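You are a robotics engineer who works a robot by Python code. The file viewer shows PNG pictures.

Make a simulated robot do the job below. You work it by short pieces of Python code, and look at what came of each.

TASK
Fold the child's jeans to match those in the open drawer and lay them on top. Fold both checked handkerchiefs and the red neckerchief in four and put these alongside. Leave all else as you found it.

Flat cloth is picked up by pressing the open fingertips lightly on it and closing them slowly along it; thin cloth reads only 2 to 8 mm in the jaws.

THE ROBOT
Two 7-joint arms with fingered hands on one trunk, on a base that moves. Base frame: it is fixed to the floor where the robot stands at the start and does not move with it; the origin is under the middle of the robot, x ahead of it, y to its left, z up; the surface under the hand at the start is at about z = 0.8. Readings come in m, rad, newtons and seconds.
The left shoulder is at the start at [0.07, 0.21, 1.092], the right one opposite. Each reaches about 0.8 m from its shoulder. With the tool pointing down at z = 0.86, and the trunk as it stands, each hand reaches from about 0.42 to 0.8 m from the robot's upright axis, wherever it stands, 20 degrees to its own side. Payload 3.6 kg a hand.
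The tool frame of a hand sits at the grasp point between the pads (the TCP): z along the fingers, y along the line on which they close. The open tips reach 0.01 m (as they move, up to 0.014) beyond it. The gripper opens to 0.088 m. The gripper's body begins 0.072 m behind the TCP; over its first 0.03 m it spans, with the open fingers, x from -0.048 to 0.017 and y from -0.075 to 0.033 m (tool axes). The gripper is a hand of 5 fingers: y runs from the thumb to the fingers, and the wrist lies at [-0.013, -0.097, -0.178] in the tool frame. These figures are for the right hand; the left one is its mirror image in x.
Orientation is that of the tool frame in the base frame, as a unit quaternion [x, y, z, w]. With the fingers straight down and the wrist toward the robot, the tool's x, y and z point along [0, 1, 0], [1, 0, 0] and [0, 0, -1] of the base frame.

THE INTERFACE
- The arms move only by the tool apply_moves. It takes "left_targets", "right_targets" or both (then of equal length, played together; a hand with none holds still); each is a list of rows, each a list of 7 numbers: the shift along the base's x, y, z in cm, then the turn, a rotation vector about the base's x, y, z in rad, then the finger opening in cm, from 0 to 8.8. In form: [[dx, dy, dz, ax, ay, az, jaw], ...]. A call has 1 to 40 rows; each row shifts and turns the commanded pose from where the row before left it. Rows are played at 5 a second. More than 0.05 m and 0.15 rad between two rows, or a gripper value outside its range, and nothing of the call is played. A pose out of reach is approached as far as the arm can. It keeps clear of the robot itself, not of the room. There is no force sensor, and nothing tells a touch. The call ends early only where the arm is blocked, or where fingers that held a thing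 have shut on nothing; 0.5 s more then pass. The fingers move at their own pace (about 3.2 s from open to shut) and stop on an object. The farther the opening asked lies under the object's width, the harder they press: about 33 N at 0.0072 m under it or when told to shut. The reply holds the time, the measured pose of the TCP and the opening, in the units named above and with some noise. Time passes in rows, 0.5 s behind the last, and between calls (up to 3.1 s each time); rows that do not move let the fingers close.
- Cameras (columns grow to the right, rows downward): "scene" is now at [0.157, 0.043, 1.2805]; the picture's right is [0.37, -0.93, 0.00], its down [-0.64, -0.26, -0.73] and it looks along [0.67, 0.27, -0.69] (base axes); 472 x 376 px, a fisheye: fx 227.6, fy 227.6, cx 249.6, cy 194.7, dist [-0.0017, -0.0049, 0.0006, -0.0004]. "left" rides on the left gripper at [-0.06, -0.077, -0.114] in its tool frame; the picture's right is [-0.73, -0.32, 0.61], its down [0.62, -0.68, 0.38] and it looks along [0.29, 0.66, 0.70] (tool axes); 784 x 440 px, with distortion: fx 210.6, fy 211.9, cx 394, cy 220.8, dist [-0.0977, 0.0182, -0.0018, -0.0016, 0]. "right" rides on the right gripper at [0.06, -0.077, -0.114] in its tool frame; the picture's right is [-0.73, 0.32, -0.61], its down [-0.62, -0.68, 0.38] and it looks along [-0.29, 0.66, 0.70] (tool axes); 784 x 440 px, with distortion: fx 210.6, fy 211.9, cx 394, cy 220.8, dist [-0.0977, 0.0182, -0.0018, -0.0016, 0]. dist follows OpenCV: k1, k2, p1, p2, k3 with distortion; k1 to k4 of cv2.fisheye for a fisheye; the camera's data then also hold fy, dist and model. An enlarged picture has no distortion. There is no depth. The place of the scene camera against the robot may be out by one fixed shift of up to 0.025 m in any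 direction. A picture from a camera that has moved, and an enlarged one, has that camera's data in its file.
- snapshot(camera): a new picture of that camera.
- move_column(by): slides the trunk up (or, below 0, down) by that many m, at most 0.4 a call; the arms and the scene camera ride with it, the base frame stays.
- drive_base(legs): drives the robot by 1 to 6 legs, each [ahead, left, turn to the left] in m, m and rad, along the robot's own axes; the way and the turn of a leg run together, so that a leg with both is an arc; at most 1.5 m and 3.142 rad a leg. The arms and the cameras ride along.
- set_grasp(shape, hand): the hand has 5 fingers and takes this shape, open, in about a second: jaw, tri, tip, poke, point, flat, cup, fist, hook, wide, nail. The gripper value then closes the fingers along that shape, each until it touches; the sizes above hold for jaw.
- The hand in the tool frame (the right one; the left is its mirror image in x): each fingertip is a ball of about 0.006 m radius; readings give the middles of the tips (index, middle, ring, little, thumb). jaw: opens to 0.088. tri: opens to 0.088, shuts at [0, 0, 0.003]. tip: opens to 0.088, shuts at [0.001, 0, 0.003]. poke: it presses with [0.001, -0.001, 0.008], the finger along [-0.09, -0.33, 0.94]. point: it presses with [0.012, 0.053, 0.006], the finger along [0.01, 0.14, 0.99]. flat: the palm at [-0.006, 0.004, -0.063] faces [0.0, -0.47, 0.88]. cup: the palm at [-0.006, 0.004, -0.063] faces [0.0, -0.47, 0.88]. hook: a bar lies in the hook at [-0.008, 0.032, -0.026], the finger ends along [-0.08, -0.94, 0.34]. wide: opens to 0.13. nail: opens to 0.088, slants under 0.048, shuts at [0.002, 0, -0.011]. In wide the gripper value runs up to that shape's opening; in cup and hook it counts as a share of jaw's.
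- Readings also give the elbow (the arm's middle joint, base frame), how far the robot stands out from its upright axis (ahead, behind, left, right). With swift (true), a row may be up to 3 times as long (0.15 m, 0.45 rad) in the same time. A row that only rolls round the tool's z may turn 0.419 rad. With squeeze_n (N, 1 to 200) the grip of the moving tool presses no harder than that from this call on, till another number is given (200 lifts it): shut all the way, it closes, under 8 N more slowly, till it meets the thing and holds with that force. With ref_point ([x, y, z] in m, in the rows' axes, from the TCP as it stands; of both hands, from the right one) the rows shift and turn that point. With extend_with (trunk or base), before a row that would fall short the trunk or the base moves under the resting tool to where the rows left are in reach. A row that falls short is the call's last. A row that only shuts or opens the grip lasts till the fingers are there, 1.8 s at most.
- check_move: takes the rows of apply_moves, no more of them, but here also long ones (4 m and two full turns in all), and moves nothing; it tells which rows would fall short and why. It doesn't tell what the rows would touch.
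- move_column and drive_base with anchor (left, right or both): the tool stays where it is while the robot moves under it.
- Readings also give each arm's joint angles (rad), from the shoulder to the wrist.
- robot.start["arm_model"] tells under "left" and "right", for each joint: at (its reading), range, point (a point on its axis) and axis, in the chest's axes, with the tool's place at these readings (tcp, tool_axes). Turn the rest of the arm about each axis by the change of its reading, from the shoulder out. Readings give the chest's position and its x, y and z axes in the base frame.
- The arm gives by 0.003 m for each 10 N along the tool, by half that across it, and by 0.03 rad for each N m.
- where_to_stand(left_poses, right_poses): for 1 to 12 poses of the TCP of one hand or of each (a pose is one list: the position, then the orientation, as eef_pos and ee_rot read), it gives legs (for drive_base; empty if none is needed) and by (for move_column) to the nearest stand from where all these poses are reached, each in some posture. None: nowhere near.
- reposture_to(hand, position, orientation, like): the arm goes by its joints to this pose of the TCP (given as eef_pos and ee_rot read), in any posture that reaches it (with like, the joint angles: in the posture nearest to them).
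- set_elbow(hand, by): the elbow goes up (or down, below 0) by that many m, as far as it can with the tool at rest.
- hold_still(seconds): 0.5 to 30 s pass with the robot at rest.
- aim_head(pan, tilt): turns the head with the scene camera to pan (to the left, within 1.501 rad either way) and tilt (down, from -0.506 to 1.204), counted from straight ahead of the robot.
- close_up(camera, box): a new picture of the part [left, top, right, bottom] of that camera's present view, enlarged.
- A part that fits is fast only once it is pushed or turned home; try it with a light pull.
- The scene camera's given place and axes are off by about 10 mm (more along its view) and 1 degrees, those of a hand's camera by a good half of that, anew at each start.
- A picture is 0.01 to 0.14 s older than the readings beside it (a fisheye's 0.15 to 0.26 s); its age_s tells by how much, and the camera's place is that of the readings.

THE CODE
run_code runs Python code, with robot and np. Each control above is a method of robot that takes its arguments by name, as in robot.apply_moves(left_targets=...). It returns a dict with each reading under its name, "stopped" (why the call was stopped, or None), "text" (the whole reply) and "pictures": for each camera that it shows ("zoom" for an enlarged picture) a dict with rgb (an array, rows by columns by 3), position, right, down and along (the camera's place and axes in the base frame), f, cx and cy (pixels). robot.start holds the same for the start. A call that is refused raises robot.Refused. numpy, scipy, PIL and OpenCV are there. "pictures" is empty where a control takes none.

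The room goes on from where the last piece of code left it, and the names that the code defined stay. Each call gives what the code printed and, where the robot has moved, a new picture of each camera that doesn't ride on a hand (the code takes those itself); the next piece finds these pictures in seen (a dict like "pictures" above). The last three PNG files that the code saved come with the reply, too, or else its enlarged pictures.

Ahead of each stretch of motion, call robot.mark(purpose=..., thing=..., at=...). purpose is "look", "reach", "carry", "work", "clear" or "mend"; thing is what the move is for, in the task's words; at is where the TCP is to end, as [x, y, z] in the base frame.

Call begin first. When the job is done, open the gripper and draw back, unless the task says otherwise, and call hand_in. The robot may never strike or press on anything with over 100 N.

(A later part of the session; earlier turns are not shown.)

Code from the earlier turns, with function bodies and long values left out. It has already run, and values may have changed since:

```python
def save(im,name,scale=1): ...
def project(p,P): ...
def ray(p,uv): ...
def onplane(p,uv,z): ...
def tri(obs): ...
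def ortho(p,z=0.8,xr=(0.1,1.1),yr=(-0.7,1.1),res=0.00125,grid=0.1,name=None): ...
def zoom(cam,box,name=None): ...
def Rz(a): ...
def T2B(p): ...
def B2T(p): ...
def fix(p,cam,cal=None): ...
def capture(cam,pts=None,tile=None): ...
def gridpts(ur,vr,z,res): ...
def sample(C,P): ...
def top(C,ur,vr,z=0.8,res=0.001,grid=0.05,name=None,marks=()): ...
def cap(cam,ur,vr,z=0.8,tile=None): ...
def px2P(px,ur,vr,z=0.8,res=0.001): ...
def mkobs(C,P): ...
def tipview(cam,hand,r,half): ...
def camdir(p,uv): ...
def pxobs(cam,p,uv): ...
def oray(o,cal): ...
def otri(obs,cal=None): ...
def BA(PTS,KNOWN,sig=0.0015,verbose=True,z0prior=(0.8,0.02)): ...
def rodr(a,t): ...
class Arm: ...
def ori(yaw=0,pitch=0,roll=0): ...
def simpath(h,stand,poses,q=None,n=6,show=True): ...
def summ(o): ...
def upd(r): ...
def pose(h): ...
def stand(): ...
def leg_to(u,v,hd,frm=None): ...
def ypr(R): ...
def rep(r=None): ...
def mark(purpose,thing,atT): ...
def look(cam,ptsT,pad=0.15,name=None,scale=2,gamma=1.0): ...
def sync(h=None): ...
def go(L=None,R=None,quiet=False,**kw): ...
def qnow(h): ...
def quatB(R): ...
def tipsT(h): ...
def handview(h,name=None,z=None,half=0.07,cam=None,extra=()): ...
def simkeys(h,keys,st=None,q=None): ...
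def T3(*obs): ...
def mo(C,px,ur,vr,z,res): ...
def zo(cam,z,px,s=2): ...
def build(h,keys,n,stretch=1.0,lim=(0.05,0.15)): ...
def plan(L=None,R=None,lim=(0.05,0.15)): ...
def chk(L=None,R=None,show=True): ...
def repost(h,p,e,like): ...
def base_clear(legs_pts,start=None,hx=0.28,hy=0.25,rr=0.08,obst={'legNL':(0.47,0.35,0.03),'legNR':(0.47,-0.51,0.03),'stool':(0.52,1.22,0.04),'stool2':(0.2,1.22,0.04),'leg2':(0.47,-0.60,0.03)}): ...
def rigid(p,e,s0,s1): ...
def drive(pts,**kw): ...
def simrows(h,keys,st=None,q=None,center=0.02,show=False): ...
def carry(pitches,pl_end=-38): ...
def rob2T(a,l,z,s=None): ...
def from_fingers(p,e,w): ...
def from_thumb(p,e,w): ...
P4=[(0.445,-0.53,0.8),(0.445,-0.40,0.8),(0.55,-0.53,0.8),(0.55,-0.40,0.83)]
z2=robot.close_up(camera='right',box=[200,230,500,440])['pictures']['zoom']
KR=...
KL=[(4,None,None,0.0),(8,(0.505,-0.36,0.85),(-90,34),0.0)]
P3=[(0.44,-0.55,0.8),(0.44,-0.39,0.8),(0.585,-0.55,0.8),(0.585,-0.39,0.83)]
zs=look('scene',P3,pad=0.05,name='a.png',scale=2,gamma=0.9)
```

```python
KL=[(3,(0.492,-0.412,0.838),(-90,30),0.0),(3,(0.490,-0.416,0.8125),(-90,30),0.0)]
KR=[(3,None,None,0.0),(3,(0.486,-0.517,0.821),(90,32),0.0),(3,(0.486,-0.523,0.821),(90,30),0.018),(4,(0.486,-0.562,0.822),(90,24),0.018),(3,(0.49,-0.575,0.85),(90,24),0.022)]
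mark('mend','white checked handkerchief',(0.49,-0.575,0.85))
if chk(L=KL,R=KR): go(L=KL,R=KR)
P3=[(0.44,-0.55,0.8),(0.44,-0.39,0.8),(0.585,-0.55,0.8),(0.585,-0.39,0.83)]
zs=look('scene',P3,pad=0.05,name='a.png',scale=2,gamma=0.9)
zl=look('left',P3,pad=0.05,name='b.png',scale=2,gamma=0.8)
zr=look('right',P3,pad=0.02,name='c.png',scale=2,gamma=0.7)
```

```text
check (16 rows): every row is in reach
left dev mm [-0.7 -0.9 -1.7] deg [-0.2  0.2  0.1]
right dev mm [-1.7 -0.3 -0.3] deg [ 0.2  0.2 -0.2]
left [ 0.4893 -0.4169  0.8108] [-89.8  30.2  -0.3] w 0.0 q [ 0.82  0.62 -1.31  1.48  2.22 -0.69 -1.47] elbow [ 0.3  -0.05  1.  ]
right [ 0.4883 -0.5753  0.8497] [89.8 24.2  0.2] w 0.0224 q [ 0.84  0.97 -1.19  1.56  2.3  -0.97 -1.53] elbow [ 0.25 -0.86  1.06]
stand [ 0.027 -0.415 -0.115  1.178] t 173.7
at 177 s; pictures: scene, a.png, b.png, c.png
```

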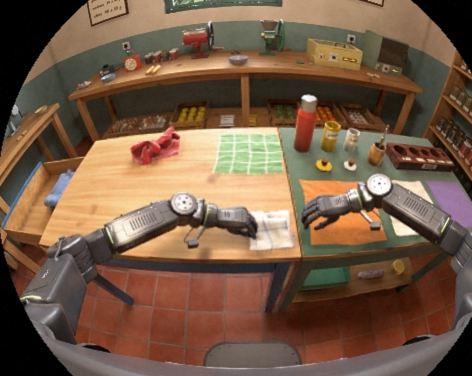

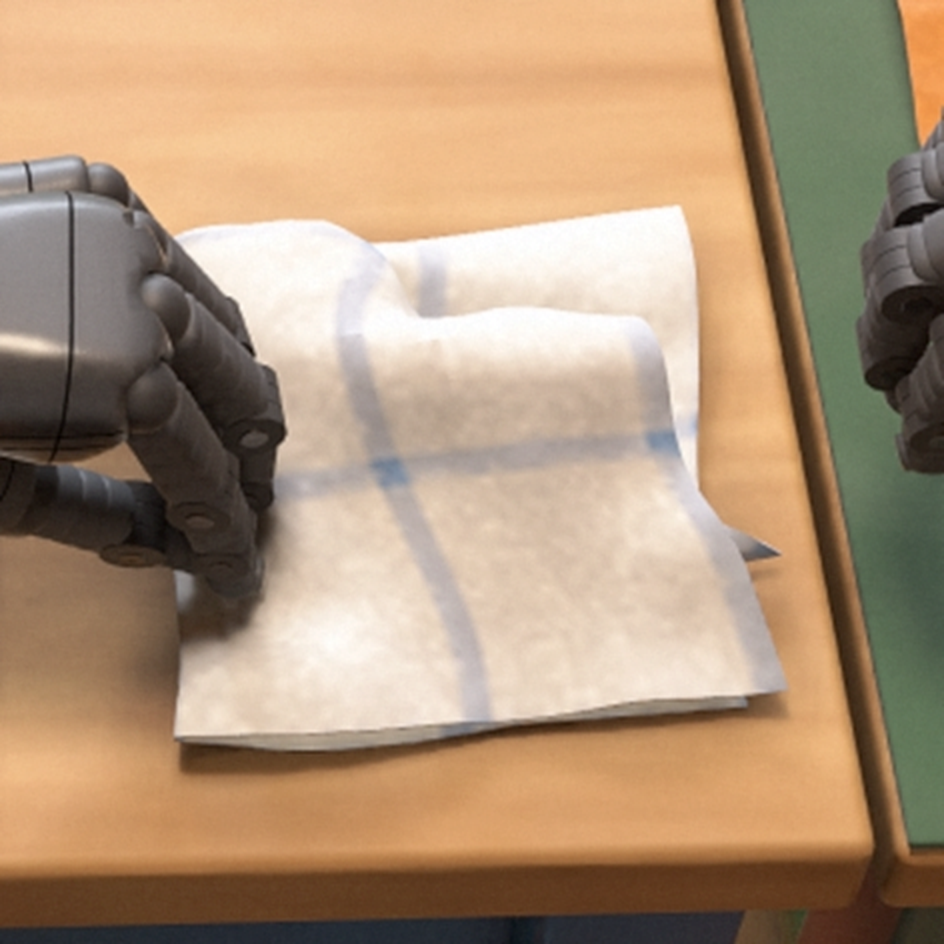

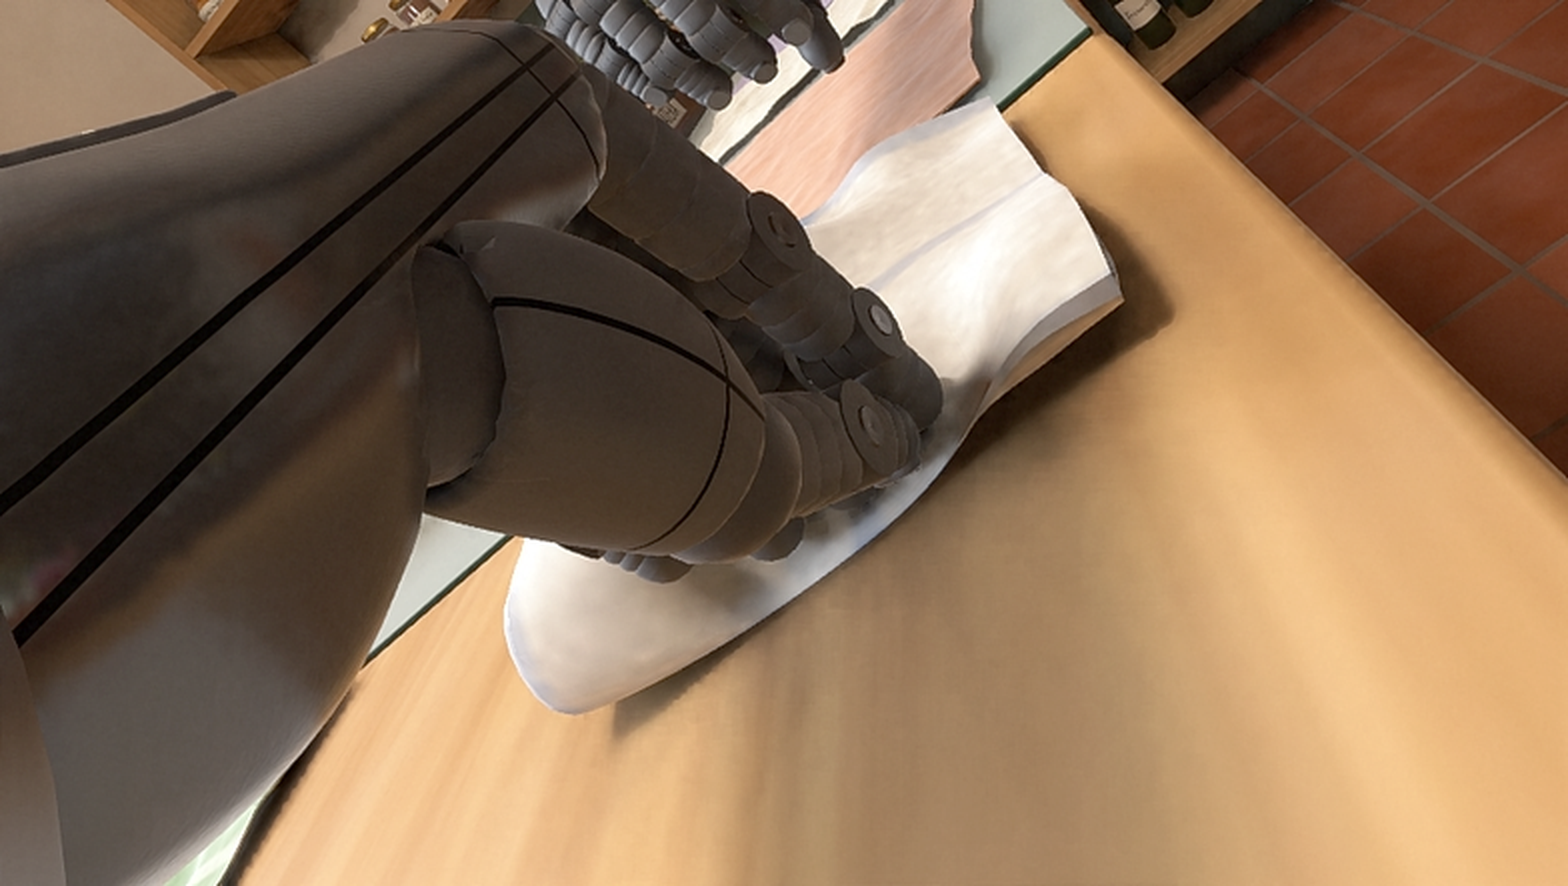

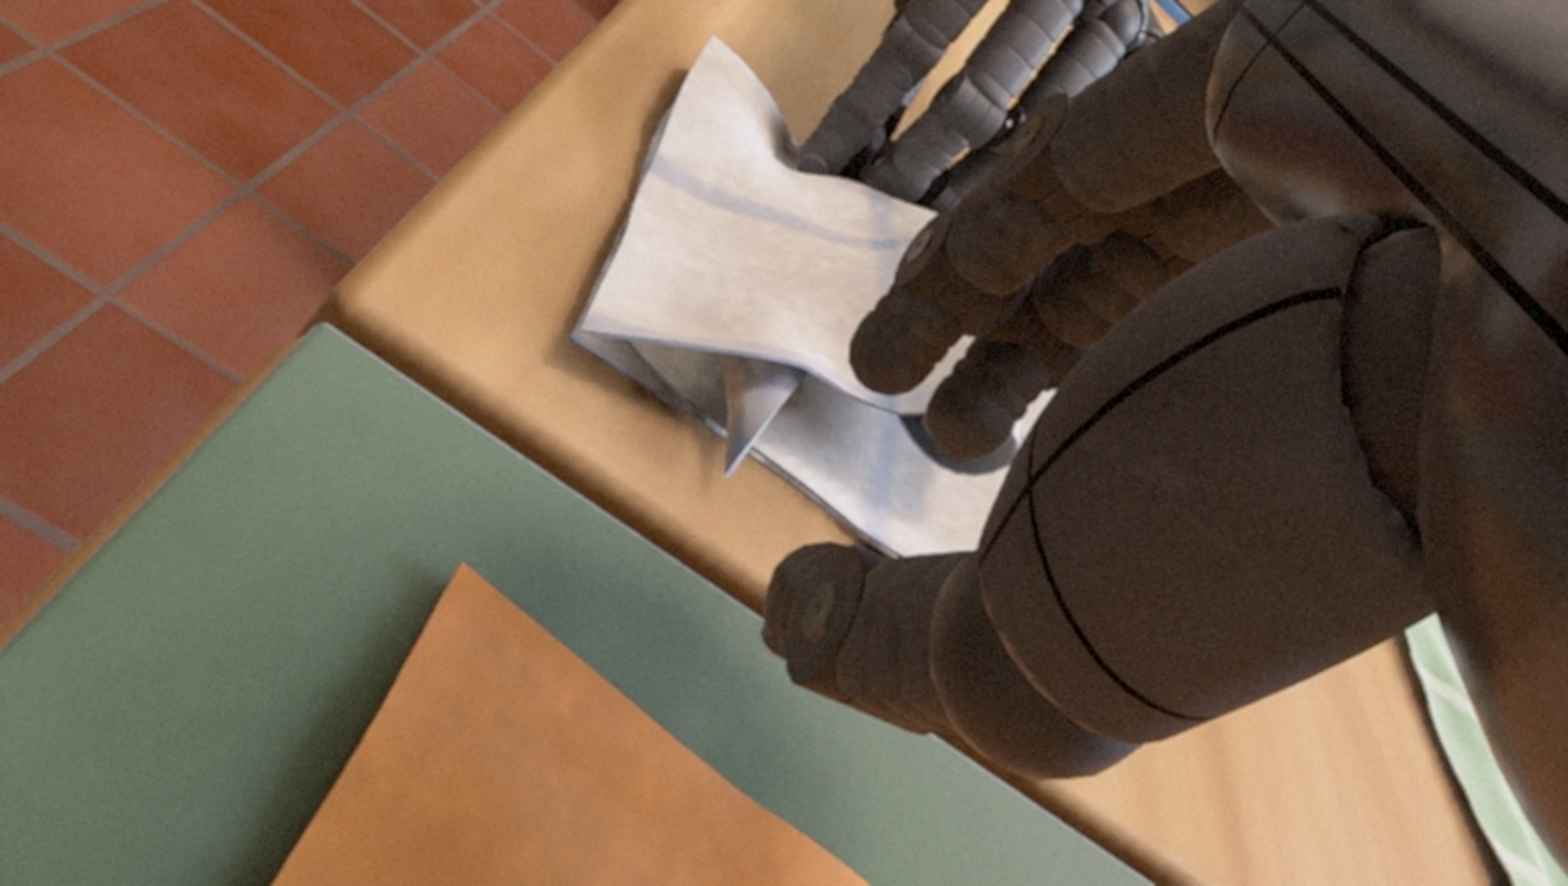

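```python
print('3rd corner',T3(zo('scene',zs,(780,553)),zo('right',zr,(727,477))))
print('4th corner',T3(zo('scene',zs,(787,690)),zo('right',zr,(580,330))))
print('hem bend',T3(zo('scene',zs,(727,528)),zo('right',zr,(790,364))))
print('hem stripe',T3(zo('scene',zs,(678,437)),zo('right',zr,(905,414))))
for z in (0.81,0.82,0.83):
    print(z,[B2T(onplane(fix(zs,'scene'),np.array(px)/2-0.5,z)).round(3).tolist() for px in [(645,320),(660,345),(678,437),(420,315),(330,222)]])
for z in (0.805,0.81,0.815):
    print(z,[B2T(onplane(fix(zr,'right'),np.array(px)/2-0.5,z)).round(3).tolist() for px in [(900,417),(930,460),(965,473),(1010,465)]])
P5=[(0.47,-0.53,0.8),(0.47,-0.49,0.8),(0.56,-0.53,0.8),(0.56,-0.49,0.83)]
z5=look('right',P5,pad=0.0,name='c.png',scale=2,gamma=0.55)
z6=look('scene',[(0.47,-0.54,0.8),(0.585,-0.43,0.8),(0.585,-0.54,0.83)],pad=0.0,name='a.png',scale=2,gamma=1.6)
```

```text
3rd corner (array([ 0.488, -0.537,  0.806]), array([1.1, 1.1]))
4th corner (array([ 0.454, -0.533,  0.809]), array([1.1, 1.1]))
hem bend (array([ 0.485, -0.523,  0.821]), array([0.9, 0.9]))
hem stripe (array([ 0.507, -0.516,  0.822]), array([0.3, 0.3]))
0.81 [[0.545, -0.515, 0.81], [0.539, -0.517, 0.81], [0.515, -0.518, 0.81], [0.548, -0.466, 0.81], [0.574, -0.447, 0.81]]
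0.82 [[0.538, -0.513, 0.82], [0.532, -0.515, 0.82], [0.508, -0.516, 0.82], [0.541, -0.465, 0.82], [0.566, -0.446, 0.82]]
0.83 [[0.531, -0.511, 0.83], [0.525, -0.513, 0.83], [0.502, -0.514, 0.83], [0.534, -0.463, 0.83], [0.559, -0.446, 0.83]]
0.805 [[0.519, -0.488, 0.805], [0.528, -0.494, 0.805], [0.538, -0.49, 0.805], [0.551, -0.475, 0.805]]
0.81 [[0.516, -0.497, 0.81], [0.524, -0.503, 0.81], [0.534, -0.498, 0.81], [0.546, -0.484, 0.81]]
0.815 [[0.512, -0.505, 0.815], [0.52, -0.511, 0.815], [0.529, -0.507, 0.815], [0.541, -0.493, 0.815]]
at 182 s; pictures: c.png, a.png
```

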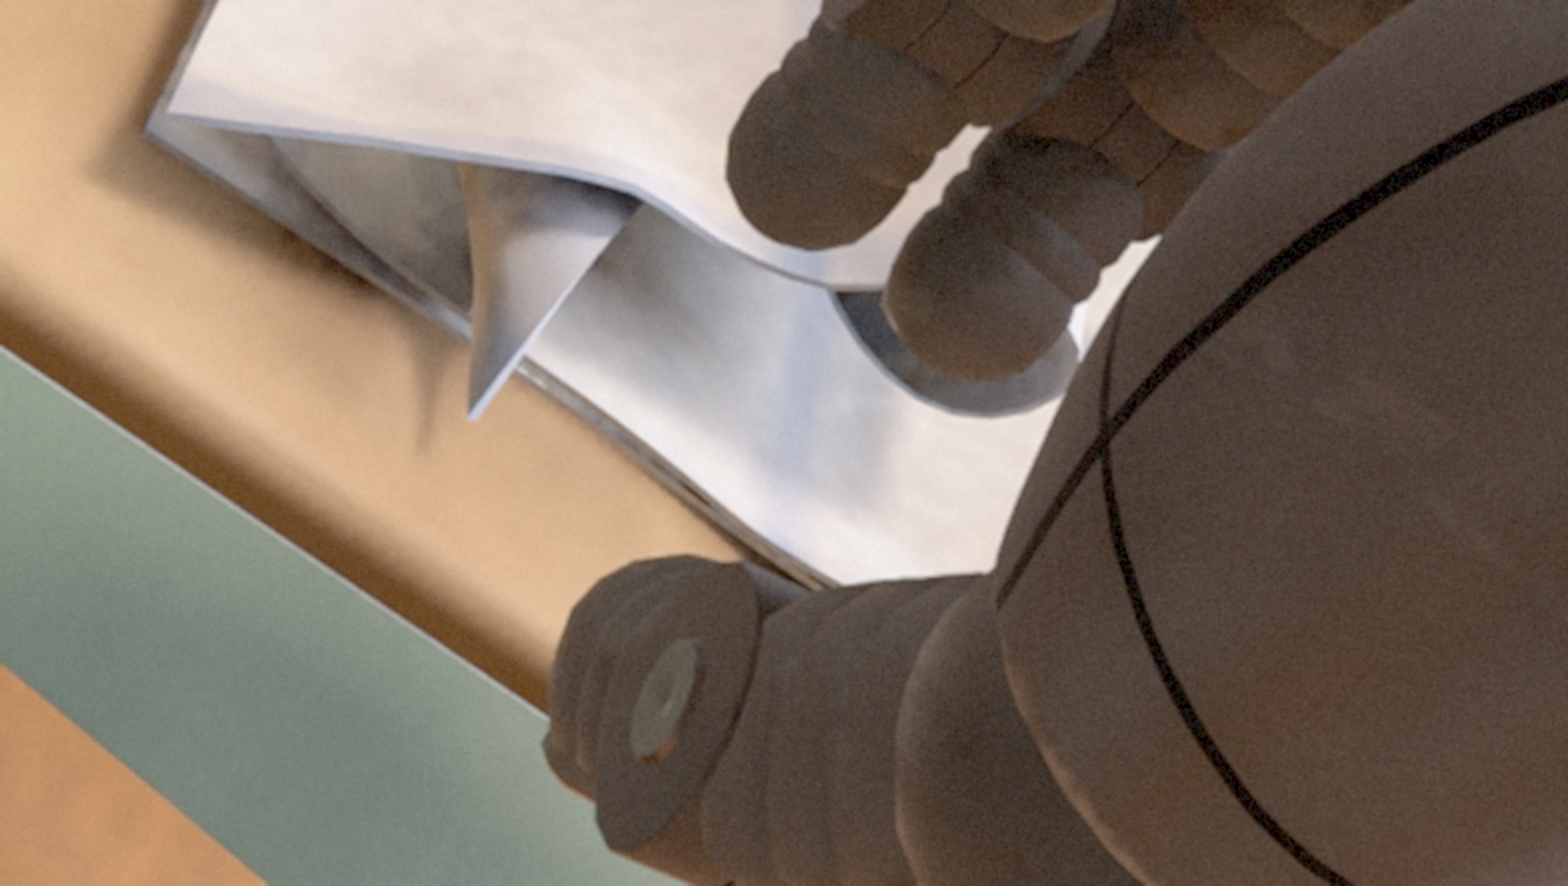

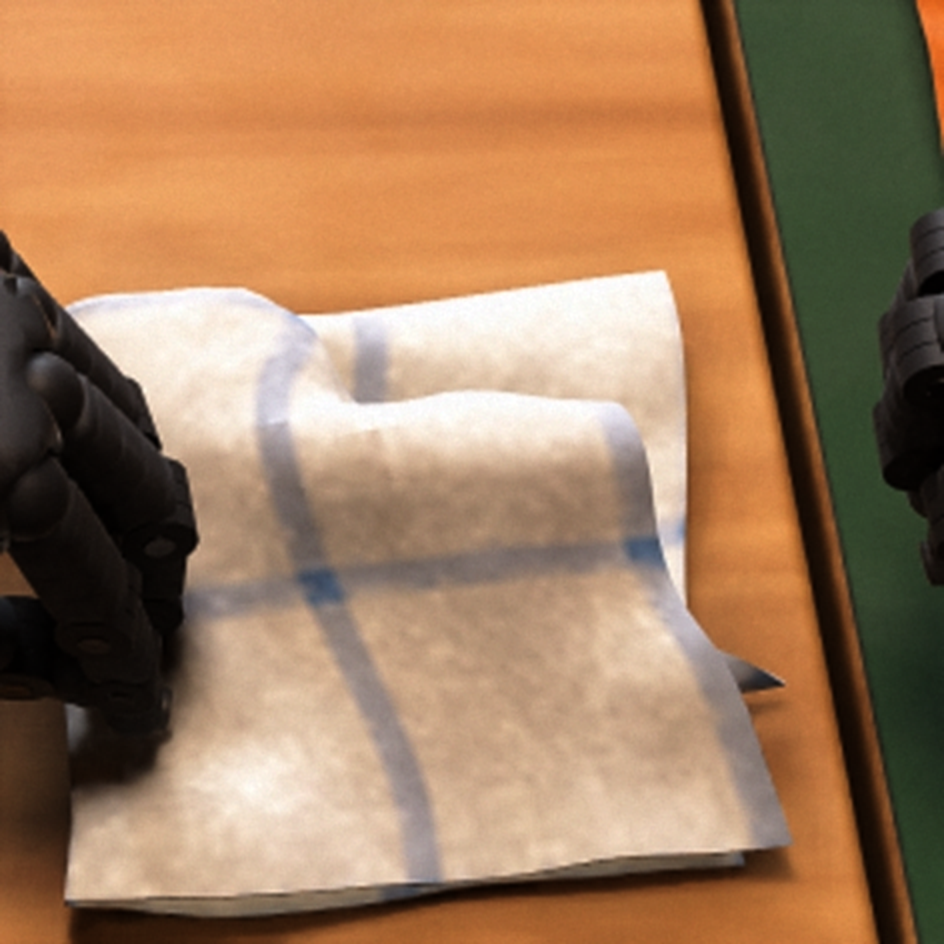

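```python
e=(62,37); w=0.04
def TH_(p,e=e,w=w): return from_thumb(p,e,w)
KR=[(4,TH_((0.503,-0.545,0.818)),e,w),(3,TH_((0.511,-0.508,0.8125)),e,w),(3,TH_((0.526,-0.490,0.8125)),e,w),(6,TH_((0.571,-0.494,0.8135)),e,w)]
KR2=[(5,TH_((0.562,-0.548,0.817)),e,w),(2,TH_((0.555,-0.56,0.845)),e,w)]
KL=[(2,(0.490,-0.416,0.8105),(-90,30),0.0)]
simrows('right',KR+KR2); print(chk(L=KL,R=KR+KR2))
print([k[1].round(3) for k in KR])
p,R_=pose('left'); X,er=T3(zo('scene',zs,(135,555)),zo('left',zl,(868,420))); print(X,er,(R_.T@(X-p)).round(4),tipsT('left')[4].round(4))
```

```text
right err 0.000 margin 0.45 j5 q6 -0.88..-0.29 q2max 0.97 elbow zmin 0.98 end [ 0.57  0.83 -0.88  1.56  2.22 -0.55 -1.37] [ 0.23 -0.84  1.  ]
check (28 rows): every row is in reach
True
[array([ 0.512, -0.528,  0.835]), array([ 0.52 , -0.491,  0.83 ]), array([ 0.535, -0.473,  0.83 ]), array([ 0.58 , -0.477,  0.831])]
[ 0.482 -0.402  0.82 ] [0.4 0.4] [-0.0073 -0.0083 -0.0154] [ 0.4901 -0.4175  0.8097]
at 184 s; pictures: scene
```

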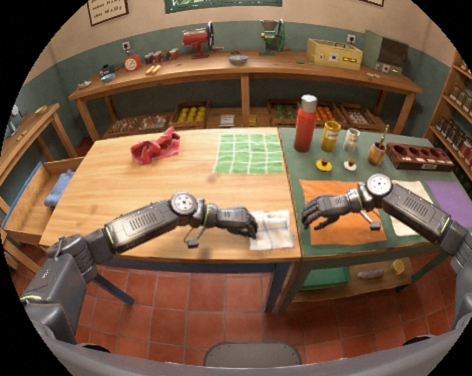

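```python
e=(65,45); w=0.034
def TH_(p): return from_thumb(p,e,w)
KR=[(5,TH_((0.503,-0.542,0.817)),e,w),(3,TH_((0.511,-0.508,0.812)),e,w),(3,TH_((0.526,-0.492,0.812)),e,w),(6,TH_((0.570,-0.496,0.8135)),e,w)]
KR2=[(5,TH_((0.562,-0.548,0.817)),e,w),(2,TH_((0.555,-0.56,0.845)),e,w)]
simrows('right',KR+KR2)
mark('mend','white checked handkerchief',KR[-1][1])
if chk(L=KL,R=KR+KR2): go(L=KL,R=KR)
print(tipsT('right').round(3))
zs=look('scene',P3,pad=0.05,name='a.png',scale=2,gamma=1.2)
zl=look('left',P3,pad=0.05,name='b.png',scale=2,gamma=0.9)
zr=look('right',P3,pad=0.02,name='c.png',scale=2,gamma=0.7)
```

```text
right err 0.000 margin 0.29 j5 q6 -0.91..-0.51 q2max 0.96 elbow zmin 0.96 end [ 0.43  0.73 -0.65  1.46  2.31 -0.74 -1.57] [ 0.22 -0.82  0.97]
check (26 rows): every row is in reach
left dev mm [-0.7 -1.  -0.7] deg [-0.2  0.2 -0. ]
right dev mm [-1.4 -0.4 -0.5] deg [ 0.1 -0.1 -0. ]
left [ 0.4893 -0.417   0.8098] [-89.9  30.2  -0.2] w 0.0 q [ 0.82  0.62 -1.31  1.48  2.22 -0.69 -1.47] elbow [ 0.3  -0.05  1.  ]
right [ 0.5749 -0.483   0.8307] [65.  45.1 -0.1] w 0.0338 q [ 0.54  0.62 -0.87  1.36  2.42 -0.62 -1.71] elbow [ 0.25 -0.78  0.96]
stand [ 0.027 -0.415 -0.115  1.178] t 188.5
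[[ 0.578 -0.465  0.844]
 [ 0.591 -0.47   0.845]
 [ 0.604 -0.479  0.848]
 [ 0.612 -0.489  0.855]
 [ 0.568 -0.496  0.813]]
at 193 s; pictures: scene, a.png, b.png, c.png
```

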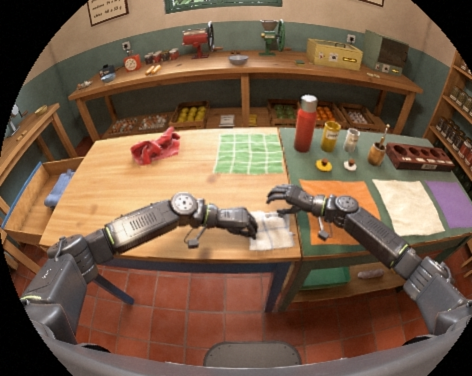

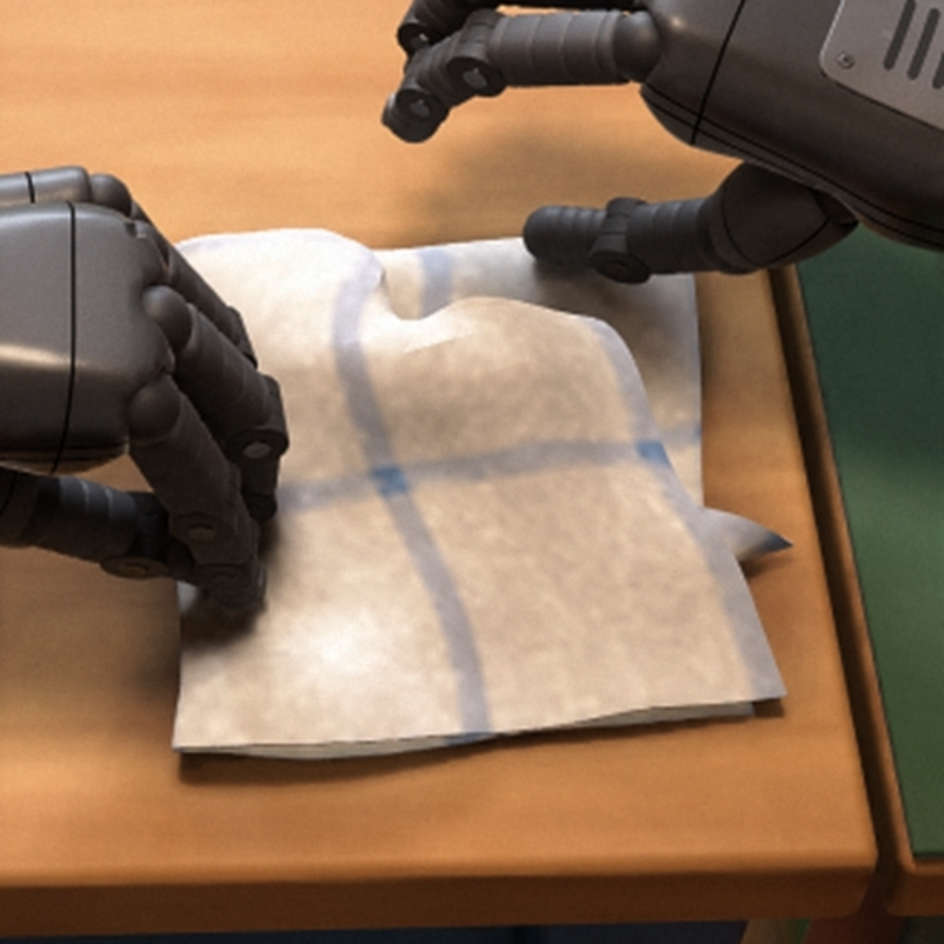

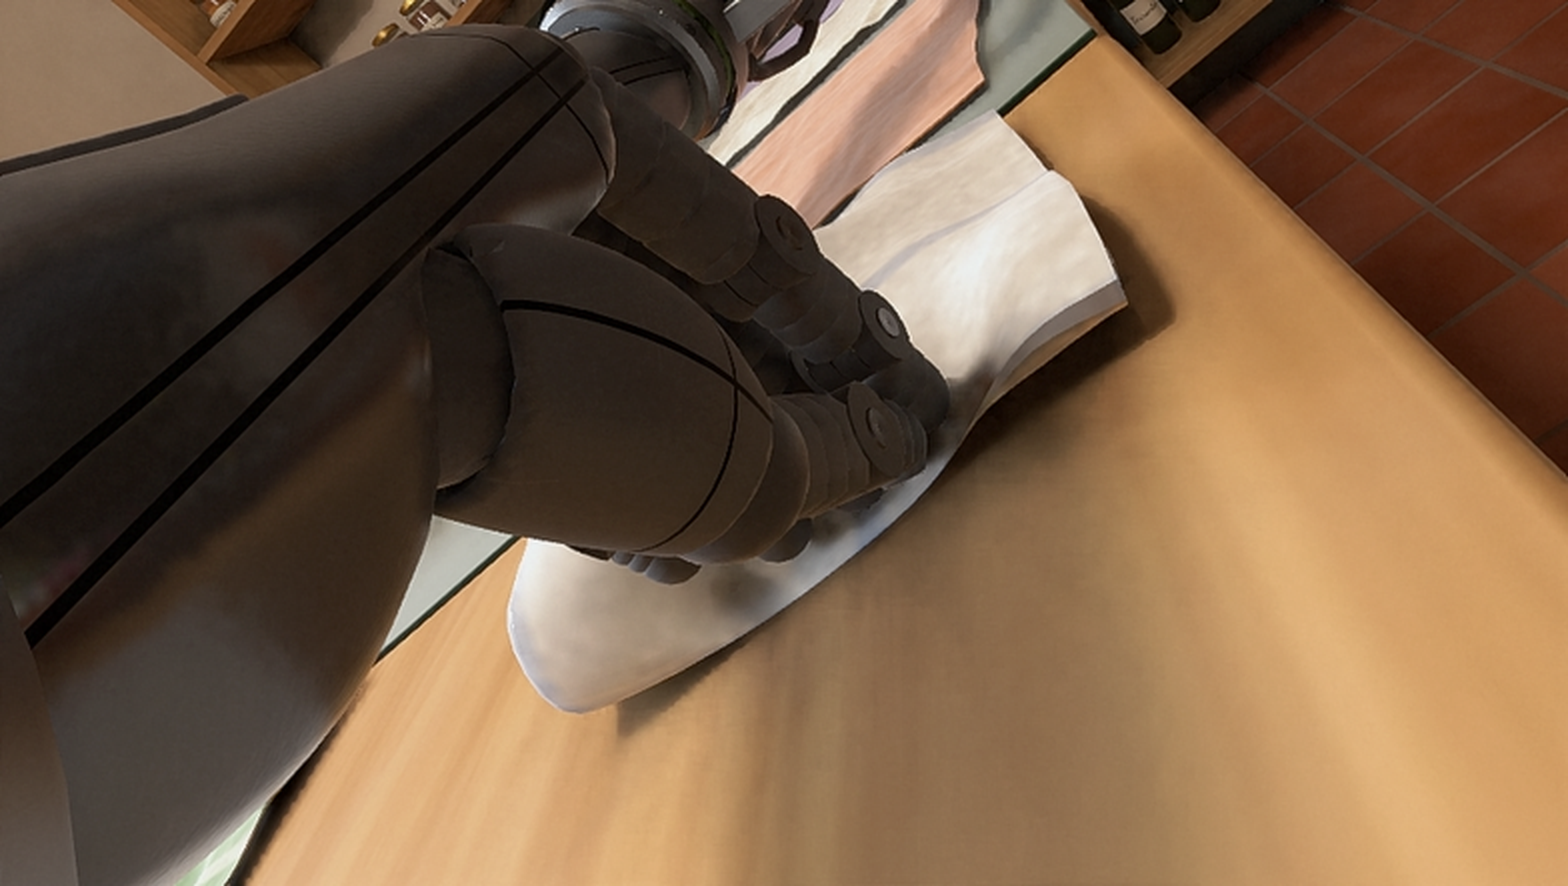

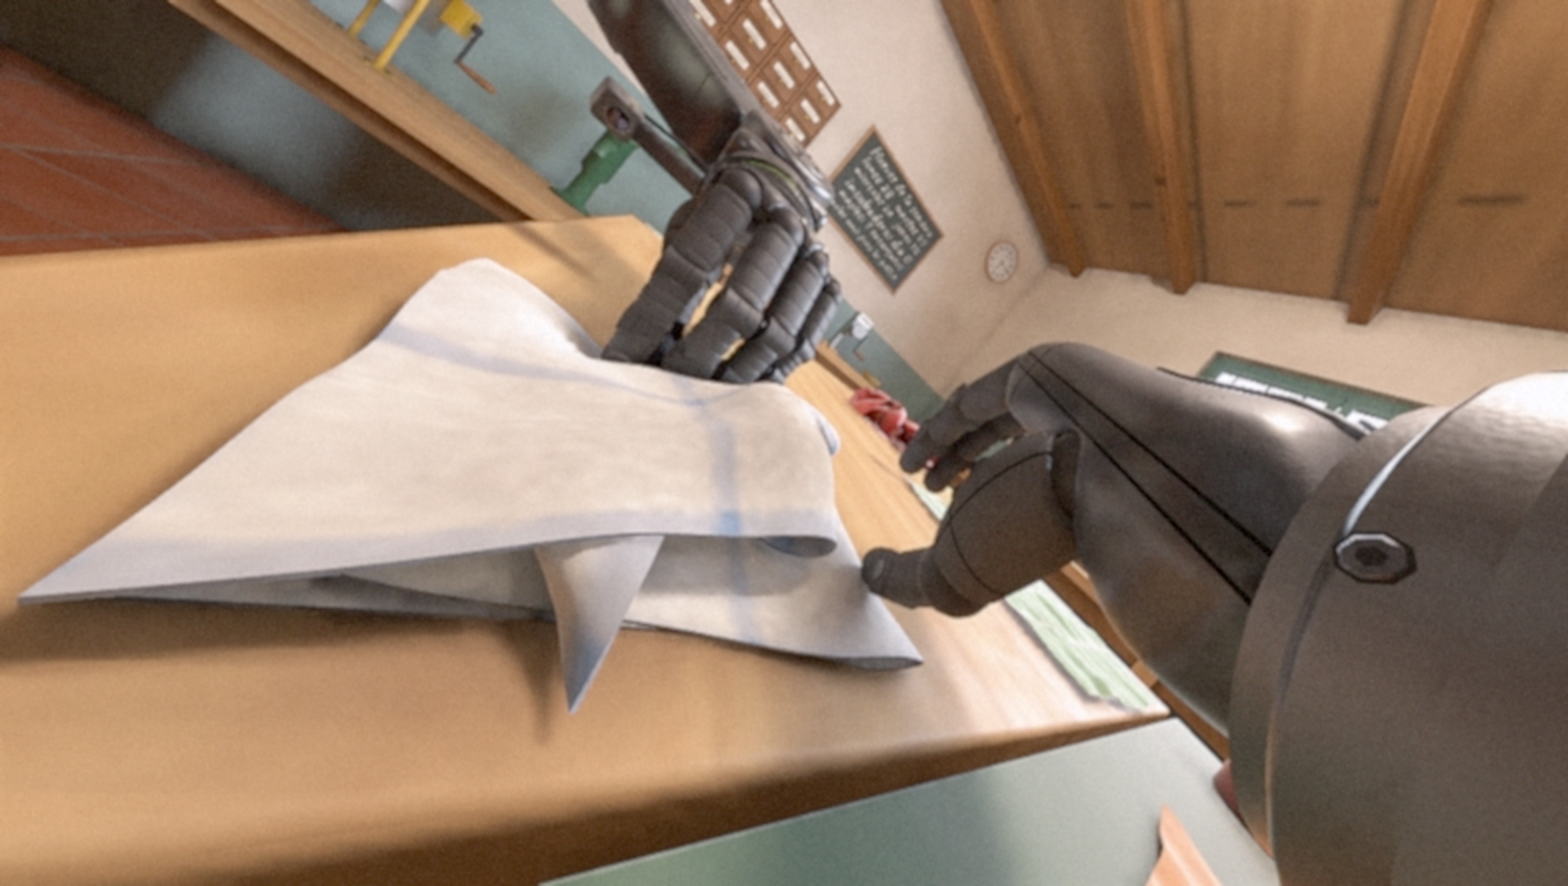

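```python
print('3rd corner',T3(zo('scene',zs,(790,545)),zo('right',zr,(573,710))))
print('4th corner',T3(zo('scene',zs,(785,696)),zo('right',zr,(20,600))))
print('hem stripe',T3(zo('scene',zs,(668,450)),zo('right',zr,(732,536))))
print('far corner bottom',T3(zo('scene',zs,(690,222)),zo('right',zr,(920,662))))
P5=[(0.46,-0.54,0.8),(0.46,-0.50,0.8),(0.58,-0.53,0.8),(0.56,-0.49,0.83)]
z5=look('right',P5,pad=0.0,name='c.png',scale=2,gamma=0.7)
```

```text
3rd corner (array([ 0.492, -0.539,  0.806]), array([0.1, 0.1]))
4th corner (array([ 0.457, -0.532,  0.807]), array([0.2, 0.2]))
hem stripe (array([ 0.508, -0.514,  0.818]), array([0.5, 0.5]))
far corner bottom (array([ 0.574, -0.528,  0.808]), array([1.6, 1.6]))
at 195 s; pictures: c.png
```

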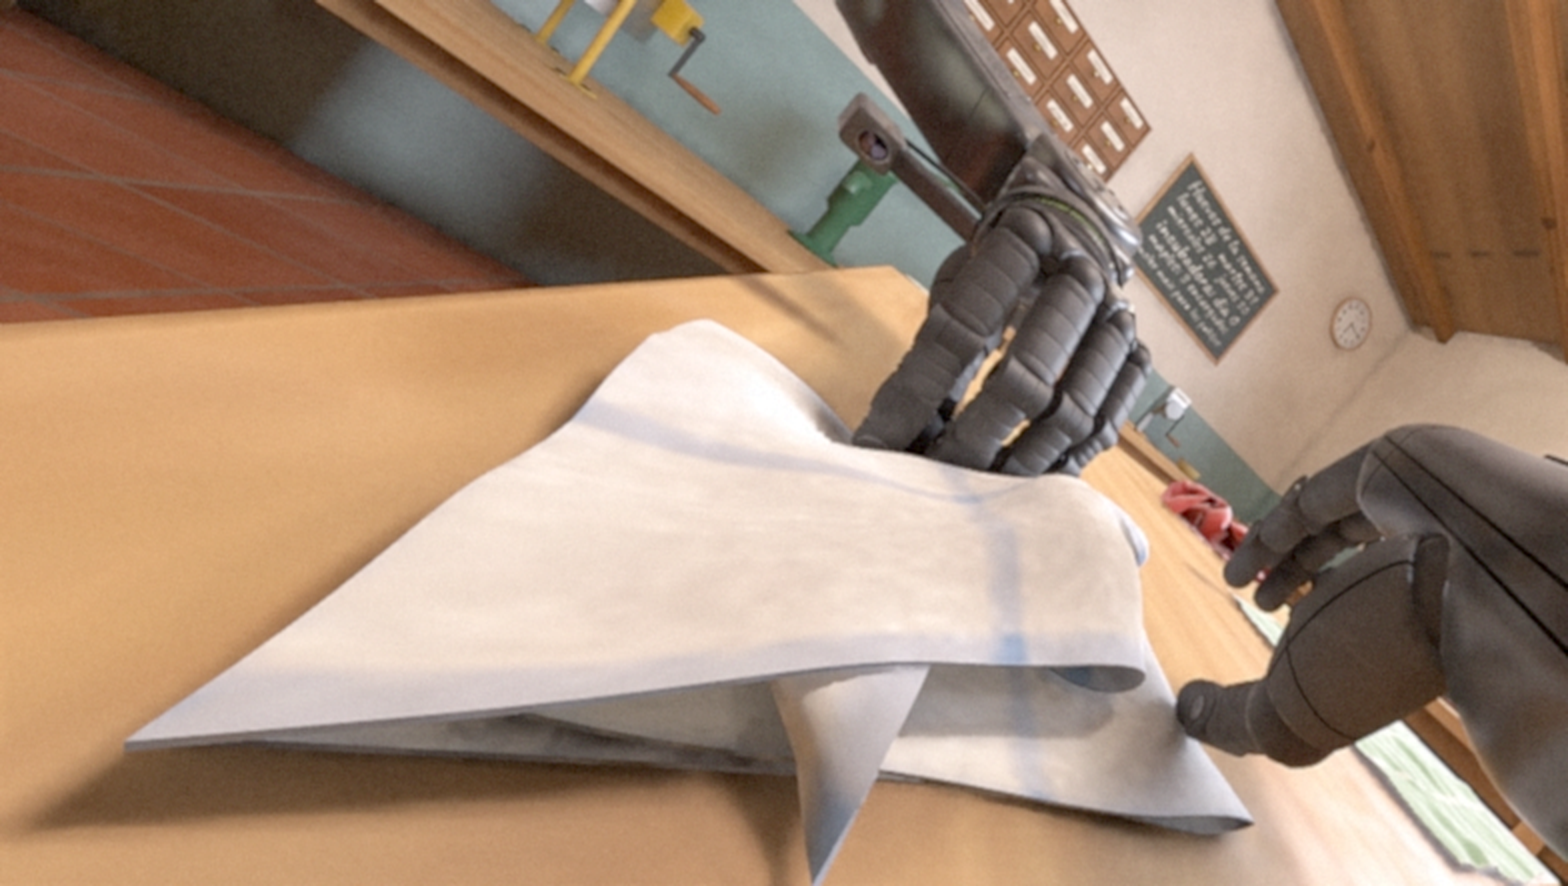

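```python
e2=(82,36); w=0.034
KR=[(3,from_thumb((0.56,-0.53,0.835),(70,42),w),(70,42),w),(4,from_thumb((0.494,-0.536,0.826),e2,w),e2,w),(3,from_thumb((0.493,-0.533,0.8055),e2,w),e2,w)]
KR2=[(6,from_thumb((0.462,-0.537,0.8050),e2,w),e2,w)]
KR3=[(3,from_thumb((0.462,-0.545,0.835),e2,w),e2,w)]
simrows('right',KR+KR2+KR3)
mark('mend','white checked handkerchief',KR2[-1][1])
if chk(R=KR+KR2+KR3): go(R=KR+KR2)
print(tipsT('right').round(3))
zs=look('scene',P3,pad=0.05,name='a.png',scale=2,gamma=1.2)
zr=look('right',P3,pad=0.02,name='c.png',scale=2,gamma=0.7)
```

```text
right err 0.000 margin 0.46 j5 q6 -0.86..-0.65 q2max 0.89 elbow zmin 0.97 end [ 0.45  0.89 -0.83  1.7   2.24 -0.82 -1.51] [ 0.2  -0.85  1.  ]
check (19 rows): every row is in reach
right dev mm [ 0.  -1.   2.3] deg [ 0.1  0.1 -0.1]
left [ 0.4891 -0.4169  0.8099] [-89.9  30.2  -0.2] w 0.0 q [ 0.82  0.61 -1.31  1.47  2.23 -0.69 -1.48] elbow [ 0.3  -0.05  1.  ]
right [ 0.4644 -0.5207  0.8224] [81.8 36.   0.1] w 0.0335 q [ 0.49  0.88 -0.95  1.63  2.33 -0.78 -1.63] elbow [ 0.21 -0.84  1.  ]
stand [ 0.027 -0.415 -0.115  1.179] t 199.6
[[ 0.462 -0.501  0.832]
 [ 0.476 -0.502  0.834]
 [ 0.491 -0.506  0.837]
 [ 0.502 -0.512  0.844]
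 [ 0.462 -0.536  0.809]]
at 202 s; pictures: scene, a.png, c.png
```

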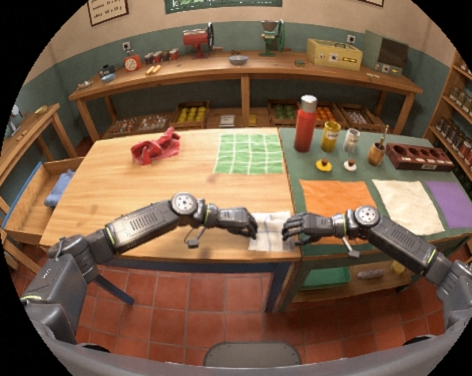

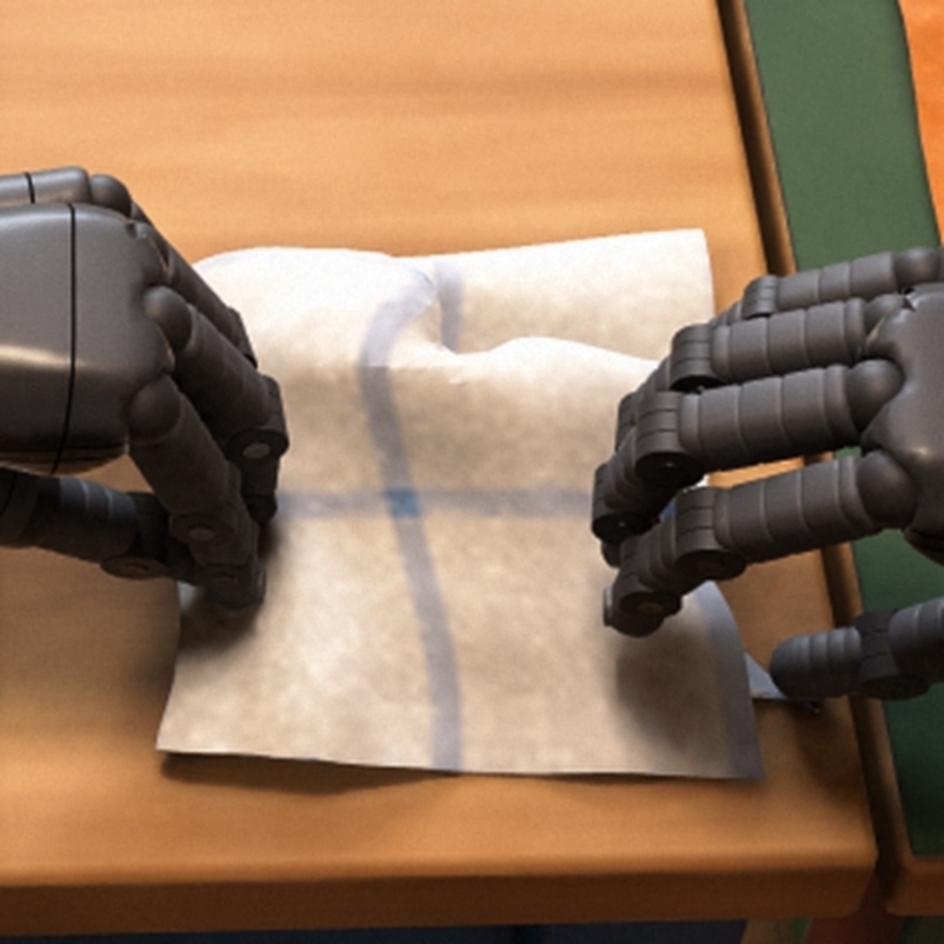

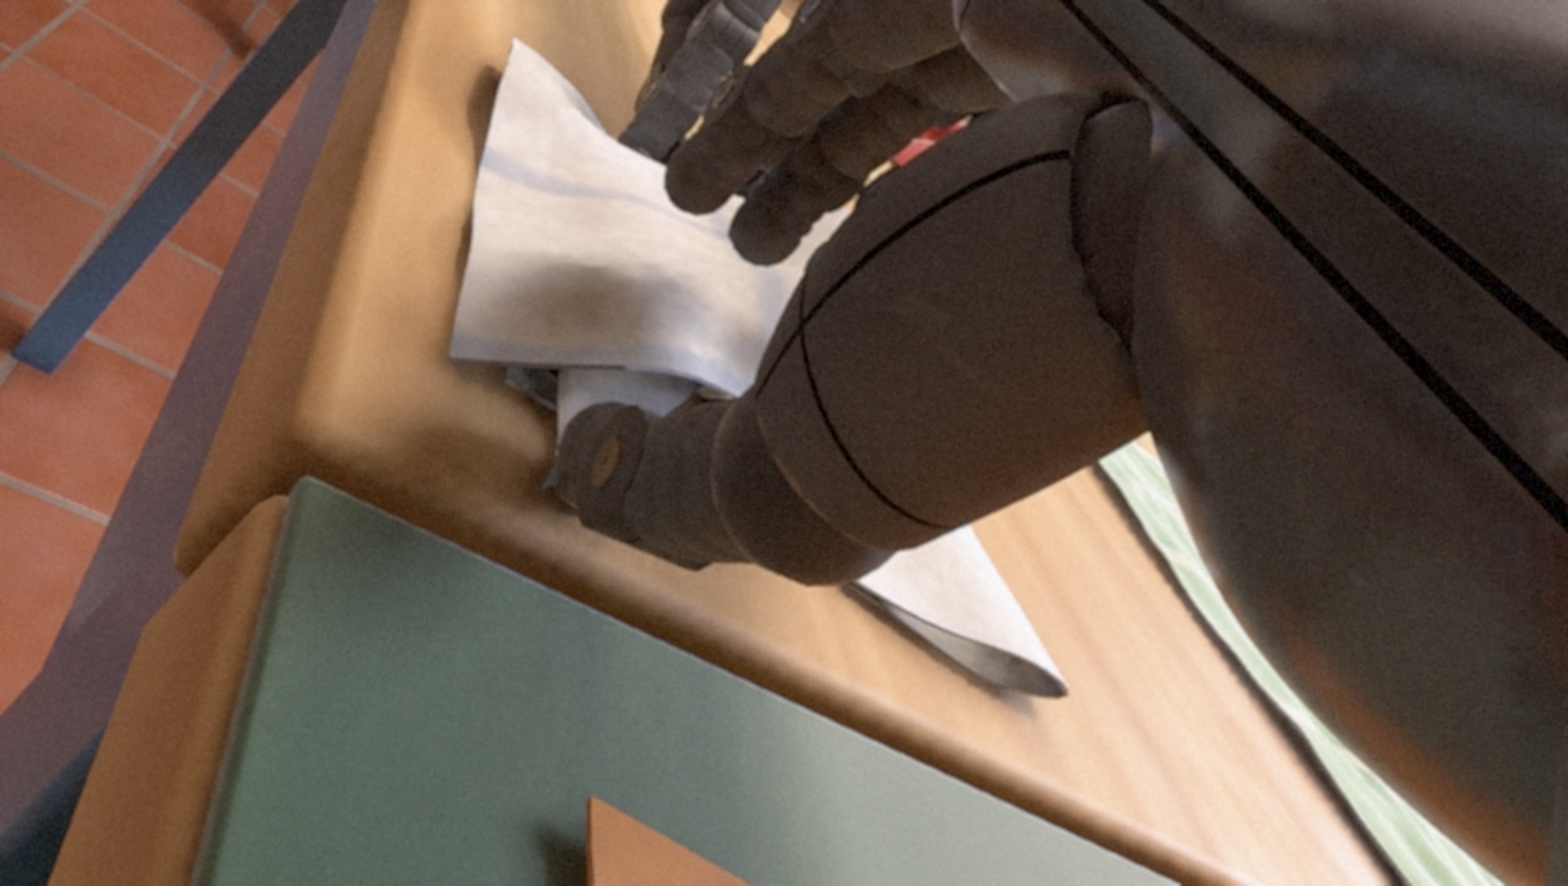

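```python
e3=(80,46); w=0.034
KR=[(2,from_thumb((0.464,-0.543,0.826),e2,w),e2,w),(5,from_thumb((0.545,-0.552,0.822),e3,w),e3,w)]
simrows('right',KR)
mark('mend','white checked handkerchief',KR[-1][1])
if chk(R=KR): go(R=KR)
zs=look('scene',P3,pad=0.05,name='a.png',scale=2,gamma=1.2)
P5=[(0.44,-0.54,0.8),(0.44,-0.48,0.8),(0.58,-0.53,0.8),(0.56,-0.47,0.83)]
zr=look('right',P5,pad=0.0,name='c.png',scale=2,gamma=0.6)
```

```text
right err 0.000 margin 0.34 j6 q6 -1.07..-0.78 q2max 0.90 elbow zmin 0.98 end [ 0.58  0.65 -0.79  1.19  2.42 -1.07 -1.76] [ 0.25 -0.8   0.98]
check (7 rows): every row is in reach
right dev mm [-0.6 -1.  -0.4] deg [ 0.1  0.1 -0. ]
left [ 0.4892 -0.417   0.8099] [-89.8  30.2  -0.3] w 0.0 q [ 0.82  0.62 -1.31  1.48  2.22 -0.69 -1.47] elbow [ 0.3  -0.05  1.  ]
right [ 0.5469 -0.5387  0.8395] [79.9 46.   0.1] w 0.0356 q [ 0.61  0.69 -0.86  1.21  2.5  -1.05 -1.79] elbow [ 0.25 -0.8   0.98]
stand [ 0.027 -0.415 -0.115  1.177] t 204.7
at 207 s; pictures: scene, a.png, c.png
```

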